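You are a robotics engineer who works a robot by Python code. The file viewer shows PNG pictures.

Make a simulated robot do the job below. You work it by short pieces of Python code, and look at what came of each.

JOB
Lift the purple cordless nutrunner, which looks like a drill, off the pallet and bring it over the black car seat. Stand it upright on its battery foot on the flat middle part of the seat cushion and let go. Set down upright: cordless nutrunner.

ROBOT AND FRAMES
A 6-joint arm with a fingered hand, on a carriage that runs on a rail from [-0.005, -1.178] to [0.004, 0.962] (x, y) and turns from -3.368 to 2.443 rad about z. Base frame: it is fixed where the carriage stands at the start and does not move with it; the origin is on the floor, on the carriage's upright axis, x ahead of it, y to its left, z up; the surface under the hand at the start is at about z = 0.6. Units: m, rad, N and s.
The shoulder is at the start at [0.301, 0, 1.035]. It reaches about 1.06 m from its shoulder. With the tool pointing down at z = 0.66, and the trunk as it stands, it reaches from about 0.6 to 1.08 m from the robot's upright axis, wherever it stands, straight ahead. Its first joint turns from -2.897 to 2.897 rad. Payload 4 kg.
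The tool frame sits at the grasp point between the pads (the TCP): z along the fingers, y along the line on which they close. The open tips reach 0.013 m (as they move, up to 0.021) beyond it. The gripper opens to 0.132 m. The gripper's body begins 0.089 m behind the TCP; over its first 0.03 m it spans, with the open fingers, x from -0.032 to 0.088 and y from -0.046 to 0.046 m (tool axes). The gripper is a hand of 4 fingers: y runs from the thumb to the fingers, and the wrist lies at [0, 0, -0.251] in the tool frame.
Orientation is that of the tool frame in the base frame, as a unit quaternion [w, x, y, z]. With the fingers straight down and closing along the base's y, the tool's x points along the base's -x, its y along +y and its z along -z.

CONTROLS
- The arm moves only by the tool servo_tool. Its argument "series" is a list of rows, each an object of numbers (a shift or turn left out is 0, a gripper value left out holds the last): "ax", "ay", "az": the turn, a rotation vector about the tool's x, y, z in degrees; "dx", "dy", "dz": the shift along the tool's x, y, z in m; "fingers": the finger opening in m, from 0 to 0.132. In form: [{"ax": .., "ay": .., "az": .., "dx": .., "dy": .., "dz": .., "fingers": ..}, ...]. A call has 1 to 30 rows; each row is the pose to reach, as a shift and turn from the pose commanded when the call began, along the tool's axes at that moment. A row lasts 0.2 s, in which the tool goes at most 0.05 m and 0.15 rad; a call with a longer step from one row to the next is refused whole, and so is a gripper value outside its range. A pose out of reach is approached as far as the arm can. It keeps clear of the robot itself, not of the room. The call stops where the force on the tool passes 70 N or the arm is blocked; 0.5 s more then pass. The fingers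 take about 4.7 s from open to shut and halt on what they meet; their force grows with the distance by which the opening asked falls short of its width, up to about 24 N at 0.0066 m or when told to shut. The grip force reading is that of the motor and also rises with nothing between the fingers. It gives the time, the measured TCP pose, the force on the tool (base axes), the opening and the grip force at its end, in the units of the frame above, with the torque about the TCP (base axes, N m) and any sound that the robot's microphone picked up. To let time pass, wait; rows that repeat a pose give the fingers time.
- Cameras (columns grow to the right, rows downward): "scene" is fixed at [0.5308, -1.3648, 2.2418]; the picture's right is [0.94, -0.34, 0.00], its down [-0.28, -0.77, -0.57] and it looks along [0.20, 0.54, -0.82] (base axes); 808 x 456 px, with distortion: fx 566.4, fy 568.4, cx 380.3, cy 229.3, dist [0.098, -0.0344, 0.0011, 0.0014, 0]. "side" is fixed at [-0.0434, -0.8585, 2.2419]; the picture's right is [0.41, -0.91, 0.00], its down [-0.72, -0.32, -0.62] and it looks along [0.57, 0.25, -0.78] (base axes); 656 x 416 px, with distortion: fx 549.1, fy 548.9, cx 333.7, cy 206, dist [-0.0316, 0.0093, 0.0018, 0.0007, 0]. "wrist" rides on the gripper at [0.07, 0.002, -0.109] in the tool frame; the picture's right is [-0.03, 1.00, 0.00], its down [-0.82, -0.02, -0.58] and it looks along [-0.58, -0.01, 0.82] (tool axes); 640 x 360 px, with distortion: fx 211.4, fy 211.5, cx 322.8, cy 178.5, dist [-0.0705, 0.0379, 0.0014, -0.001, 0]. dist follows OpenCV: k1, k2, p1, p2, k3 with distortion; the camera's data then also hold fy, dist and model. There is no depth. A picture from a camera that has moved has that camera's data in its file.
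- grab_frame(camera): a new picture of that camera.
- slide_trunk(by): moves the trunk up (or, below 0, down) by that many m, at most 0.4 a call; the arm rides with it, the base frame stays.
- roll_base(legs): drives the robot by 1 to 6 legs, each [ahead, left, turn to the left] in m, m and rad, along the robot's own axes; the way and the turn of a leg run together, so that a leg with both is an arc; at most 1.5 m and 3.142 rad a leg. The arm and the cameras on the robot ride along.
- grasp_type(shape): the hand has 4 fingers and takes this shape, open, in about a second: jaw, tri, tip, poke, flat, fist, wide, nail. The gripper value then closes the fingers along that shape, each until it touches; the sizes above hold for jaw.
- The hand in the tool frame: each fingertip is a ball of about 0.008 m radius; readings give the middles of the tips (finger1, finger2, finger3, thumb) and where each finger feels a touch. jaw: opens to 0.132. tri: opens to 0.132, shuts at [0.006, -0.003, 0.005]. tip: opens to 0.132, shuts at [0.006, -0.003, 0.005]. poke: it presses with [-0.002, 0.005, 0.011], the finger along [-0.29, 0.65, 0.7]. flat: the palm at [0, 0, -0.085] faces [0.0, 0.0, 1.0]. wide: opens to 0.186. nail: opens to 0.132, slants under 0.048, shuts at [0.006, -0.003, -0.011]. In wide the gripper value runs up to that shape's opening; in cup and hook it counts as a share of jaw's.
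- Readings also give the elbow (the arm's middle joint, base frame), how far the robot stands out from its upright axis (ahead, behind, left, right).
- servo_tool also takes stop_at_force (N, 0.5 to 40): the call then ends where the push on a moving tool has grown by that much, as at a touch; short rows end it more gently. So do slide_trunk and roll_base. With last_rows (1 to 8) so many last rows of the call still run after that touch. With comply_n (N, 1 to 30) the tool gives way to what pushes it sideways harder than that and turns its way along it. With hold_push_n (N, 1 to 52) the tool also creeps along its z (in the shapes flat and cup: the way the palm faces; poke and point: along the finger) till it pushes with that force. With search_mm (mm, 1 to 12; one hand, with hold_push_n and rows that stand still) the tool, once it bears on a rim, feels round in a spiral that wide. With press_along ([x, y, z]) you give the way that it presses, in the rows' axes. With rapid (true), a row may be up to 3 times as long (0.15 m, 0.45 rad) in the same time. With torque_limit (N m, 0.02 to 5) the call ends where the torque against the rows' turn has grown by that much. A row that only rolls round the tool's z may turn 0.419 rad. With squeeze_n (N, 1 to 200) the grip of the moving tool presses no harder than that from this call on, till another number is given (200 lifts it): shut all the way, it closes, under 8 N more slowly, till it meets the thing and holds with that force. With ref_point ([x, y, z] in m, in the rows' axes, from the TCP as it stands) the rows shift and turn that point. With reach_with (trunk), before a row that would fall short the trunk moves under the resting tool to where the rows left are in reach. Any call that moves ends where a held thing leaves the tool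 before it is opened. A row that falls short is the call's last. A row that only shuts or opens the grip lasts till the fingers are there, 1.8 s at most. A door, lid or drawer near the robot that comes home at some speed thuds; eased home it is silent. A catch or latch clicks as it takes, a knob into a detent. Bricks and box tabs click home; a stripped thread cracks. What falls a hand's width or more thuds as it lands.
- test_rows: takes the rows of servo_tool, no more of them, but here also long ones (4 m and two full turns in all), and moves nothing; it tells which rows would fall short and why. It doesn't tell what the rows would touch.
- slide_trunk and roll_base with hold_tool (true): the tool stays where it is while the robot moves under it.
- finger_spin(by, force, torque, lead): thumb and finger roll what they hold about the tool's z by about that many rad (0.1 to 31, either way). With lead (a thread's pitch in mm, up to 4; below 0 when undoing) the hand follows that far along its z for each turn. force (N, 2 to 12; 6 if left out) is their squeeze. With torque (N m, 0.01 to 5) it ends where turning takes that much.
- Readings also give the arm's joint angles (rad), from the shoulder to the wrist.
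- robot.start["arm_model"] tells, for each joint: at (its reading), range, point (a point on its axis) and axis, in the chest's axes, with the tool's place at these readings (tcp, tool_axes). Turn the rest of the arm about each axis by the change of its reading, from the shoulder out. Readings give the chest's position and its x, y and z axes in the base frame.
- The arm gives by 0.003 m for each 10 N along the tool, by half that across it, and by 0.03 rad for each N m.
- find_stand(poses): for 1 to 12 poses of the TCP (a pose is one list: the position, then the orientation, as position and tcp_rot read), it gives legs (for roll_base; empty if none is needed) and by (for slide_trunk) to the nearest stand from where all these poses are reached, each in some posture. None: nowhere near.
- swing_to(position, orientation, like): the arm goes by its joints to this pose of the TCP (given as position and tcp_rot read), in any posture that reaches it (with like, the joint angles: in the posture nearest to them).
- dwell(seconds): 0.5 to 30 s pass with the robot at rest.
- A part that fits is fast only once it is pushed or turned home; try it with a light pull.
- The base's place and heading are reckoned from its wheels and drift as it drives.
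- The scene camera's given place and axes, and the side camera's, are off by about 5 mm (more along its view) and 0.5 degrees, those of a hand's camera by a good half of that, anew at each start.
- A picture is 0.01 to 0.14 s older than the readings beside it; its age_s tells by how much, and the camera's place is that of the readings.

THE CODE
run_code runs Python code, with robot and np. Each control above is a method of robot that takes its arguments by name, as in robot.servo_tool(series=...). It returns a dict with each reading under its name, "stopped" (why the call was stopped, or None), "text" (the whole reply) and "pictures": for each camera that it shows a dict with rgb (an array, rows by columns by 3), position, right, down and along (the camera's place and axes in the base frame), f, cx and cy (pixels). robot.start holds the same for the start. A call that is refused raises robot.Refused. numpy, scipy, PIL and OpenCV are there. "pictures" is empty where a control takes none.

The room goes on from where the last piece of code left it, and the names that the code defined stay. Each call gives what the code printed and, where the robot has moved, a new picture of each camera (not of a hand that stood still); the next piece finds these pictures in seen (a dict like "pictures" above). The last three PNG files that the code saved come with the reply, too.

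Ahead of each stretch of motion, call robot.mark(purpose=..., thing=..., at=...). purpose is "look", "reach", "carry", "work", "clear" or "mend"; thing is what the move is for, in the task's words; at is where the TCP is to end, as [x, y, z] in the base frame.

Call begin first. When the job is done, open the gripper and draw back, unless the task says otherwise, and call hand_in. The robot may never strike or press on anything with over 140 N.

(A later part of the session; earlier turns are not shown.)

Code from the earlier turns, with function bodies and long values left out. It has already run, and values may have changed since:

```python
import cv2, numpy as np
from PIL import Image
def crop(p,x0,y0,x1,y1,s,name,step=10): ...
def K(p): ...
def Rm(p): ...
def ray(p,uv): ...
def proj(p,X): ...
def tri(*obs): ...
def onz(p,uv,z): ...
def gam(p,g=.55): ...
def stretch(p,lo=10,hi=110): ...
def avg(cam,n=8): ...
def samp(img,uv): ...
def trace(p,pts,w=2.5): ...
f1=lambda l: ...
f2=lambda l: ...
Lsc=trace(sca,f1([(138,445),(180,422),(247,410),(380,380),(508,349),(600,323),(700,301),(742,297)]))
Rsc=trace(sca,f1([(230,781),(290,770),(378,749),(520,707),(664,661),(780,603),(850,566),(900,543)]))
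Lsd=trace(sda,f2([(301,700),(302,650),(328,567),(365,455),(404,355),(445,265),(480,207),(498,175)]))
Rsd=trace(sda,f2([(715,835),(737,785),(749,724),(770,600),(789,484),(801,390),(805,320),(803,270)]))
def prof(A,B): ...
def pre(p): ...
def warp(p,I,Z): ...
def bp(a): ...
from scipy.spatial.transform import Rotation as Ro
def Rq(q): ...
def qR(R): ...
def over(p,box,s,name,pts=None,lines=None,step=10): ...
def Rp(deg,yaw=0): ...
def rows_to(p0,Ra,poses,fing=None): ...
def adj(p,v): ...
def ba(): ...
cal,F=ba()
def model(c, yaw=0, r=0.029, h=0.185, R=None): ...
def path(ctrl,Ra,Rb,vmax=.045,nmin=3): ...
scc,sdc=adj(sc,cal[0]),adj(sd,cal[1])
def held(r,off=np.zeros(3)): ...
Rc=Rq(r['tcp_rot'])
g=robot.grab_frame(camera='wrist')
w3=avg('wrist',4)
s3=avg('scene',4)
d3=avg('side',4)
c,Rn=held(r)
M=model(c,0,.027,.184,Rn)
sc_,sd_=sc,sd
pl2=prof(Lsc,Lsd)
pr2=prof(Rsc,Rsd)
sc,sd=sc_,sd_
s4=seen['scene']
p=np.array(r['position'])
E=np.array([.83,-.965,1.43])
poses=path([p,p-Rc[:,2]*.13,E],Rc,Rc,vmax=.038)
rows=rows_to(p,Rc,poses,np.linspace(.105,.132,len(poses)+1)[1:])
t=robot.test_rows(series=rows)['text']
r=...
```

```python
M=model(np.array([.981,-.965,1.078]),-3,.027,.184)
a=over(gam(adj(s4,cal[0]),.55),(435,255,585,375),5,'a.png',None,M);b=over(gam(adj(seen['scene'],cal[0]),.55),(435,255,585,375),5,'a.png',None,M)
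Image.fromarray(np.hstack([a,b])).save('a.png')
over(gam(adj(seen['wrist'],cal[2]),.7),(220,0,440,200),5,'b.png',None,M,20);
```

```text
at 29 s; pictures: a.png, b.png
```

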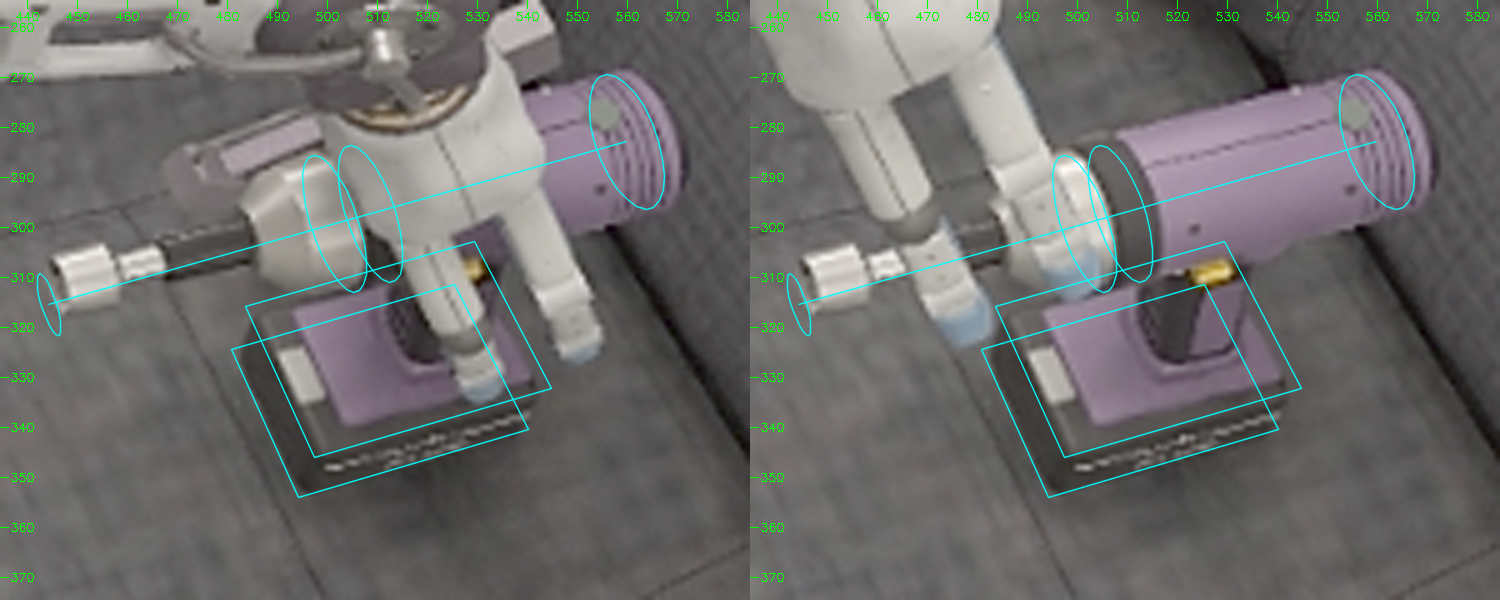

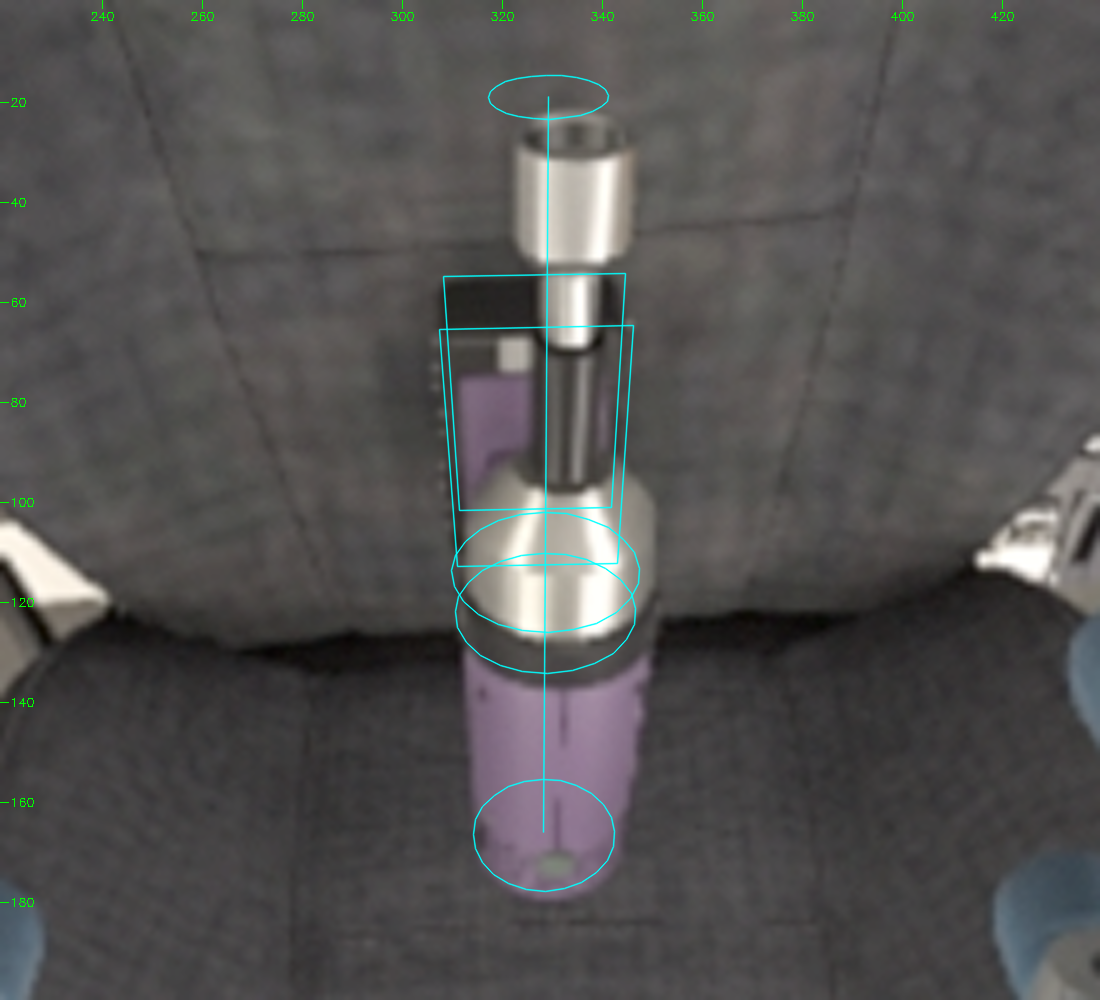

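Request:
hand_in()

```text
Handed in.
```

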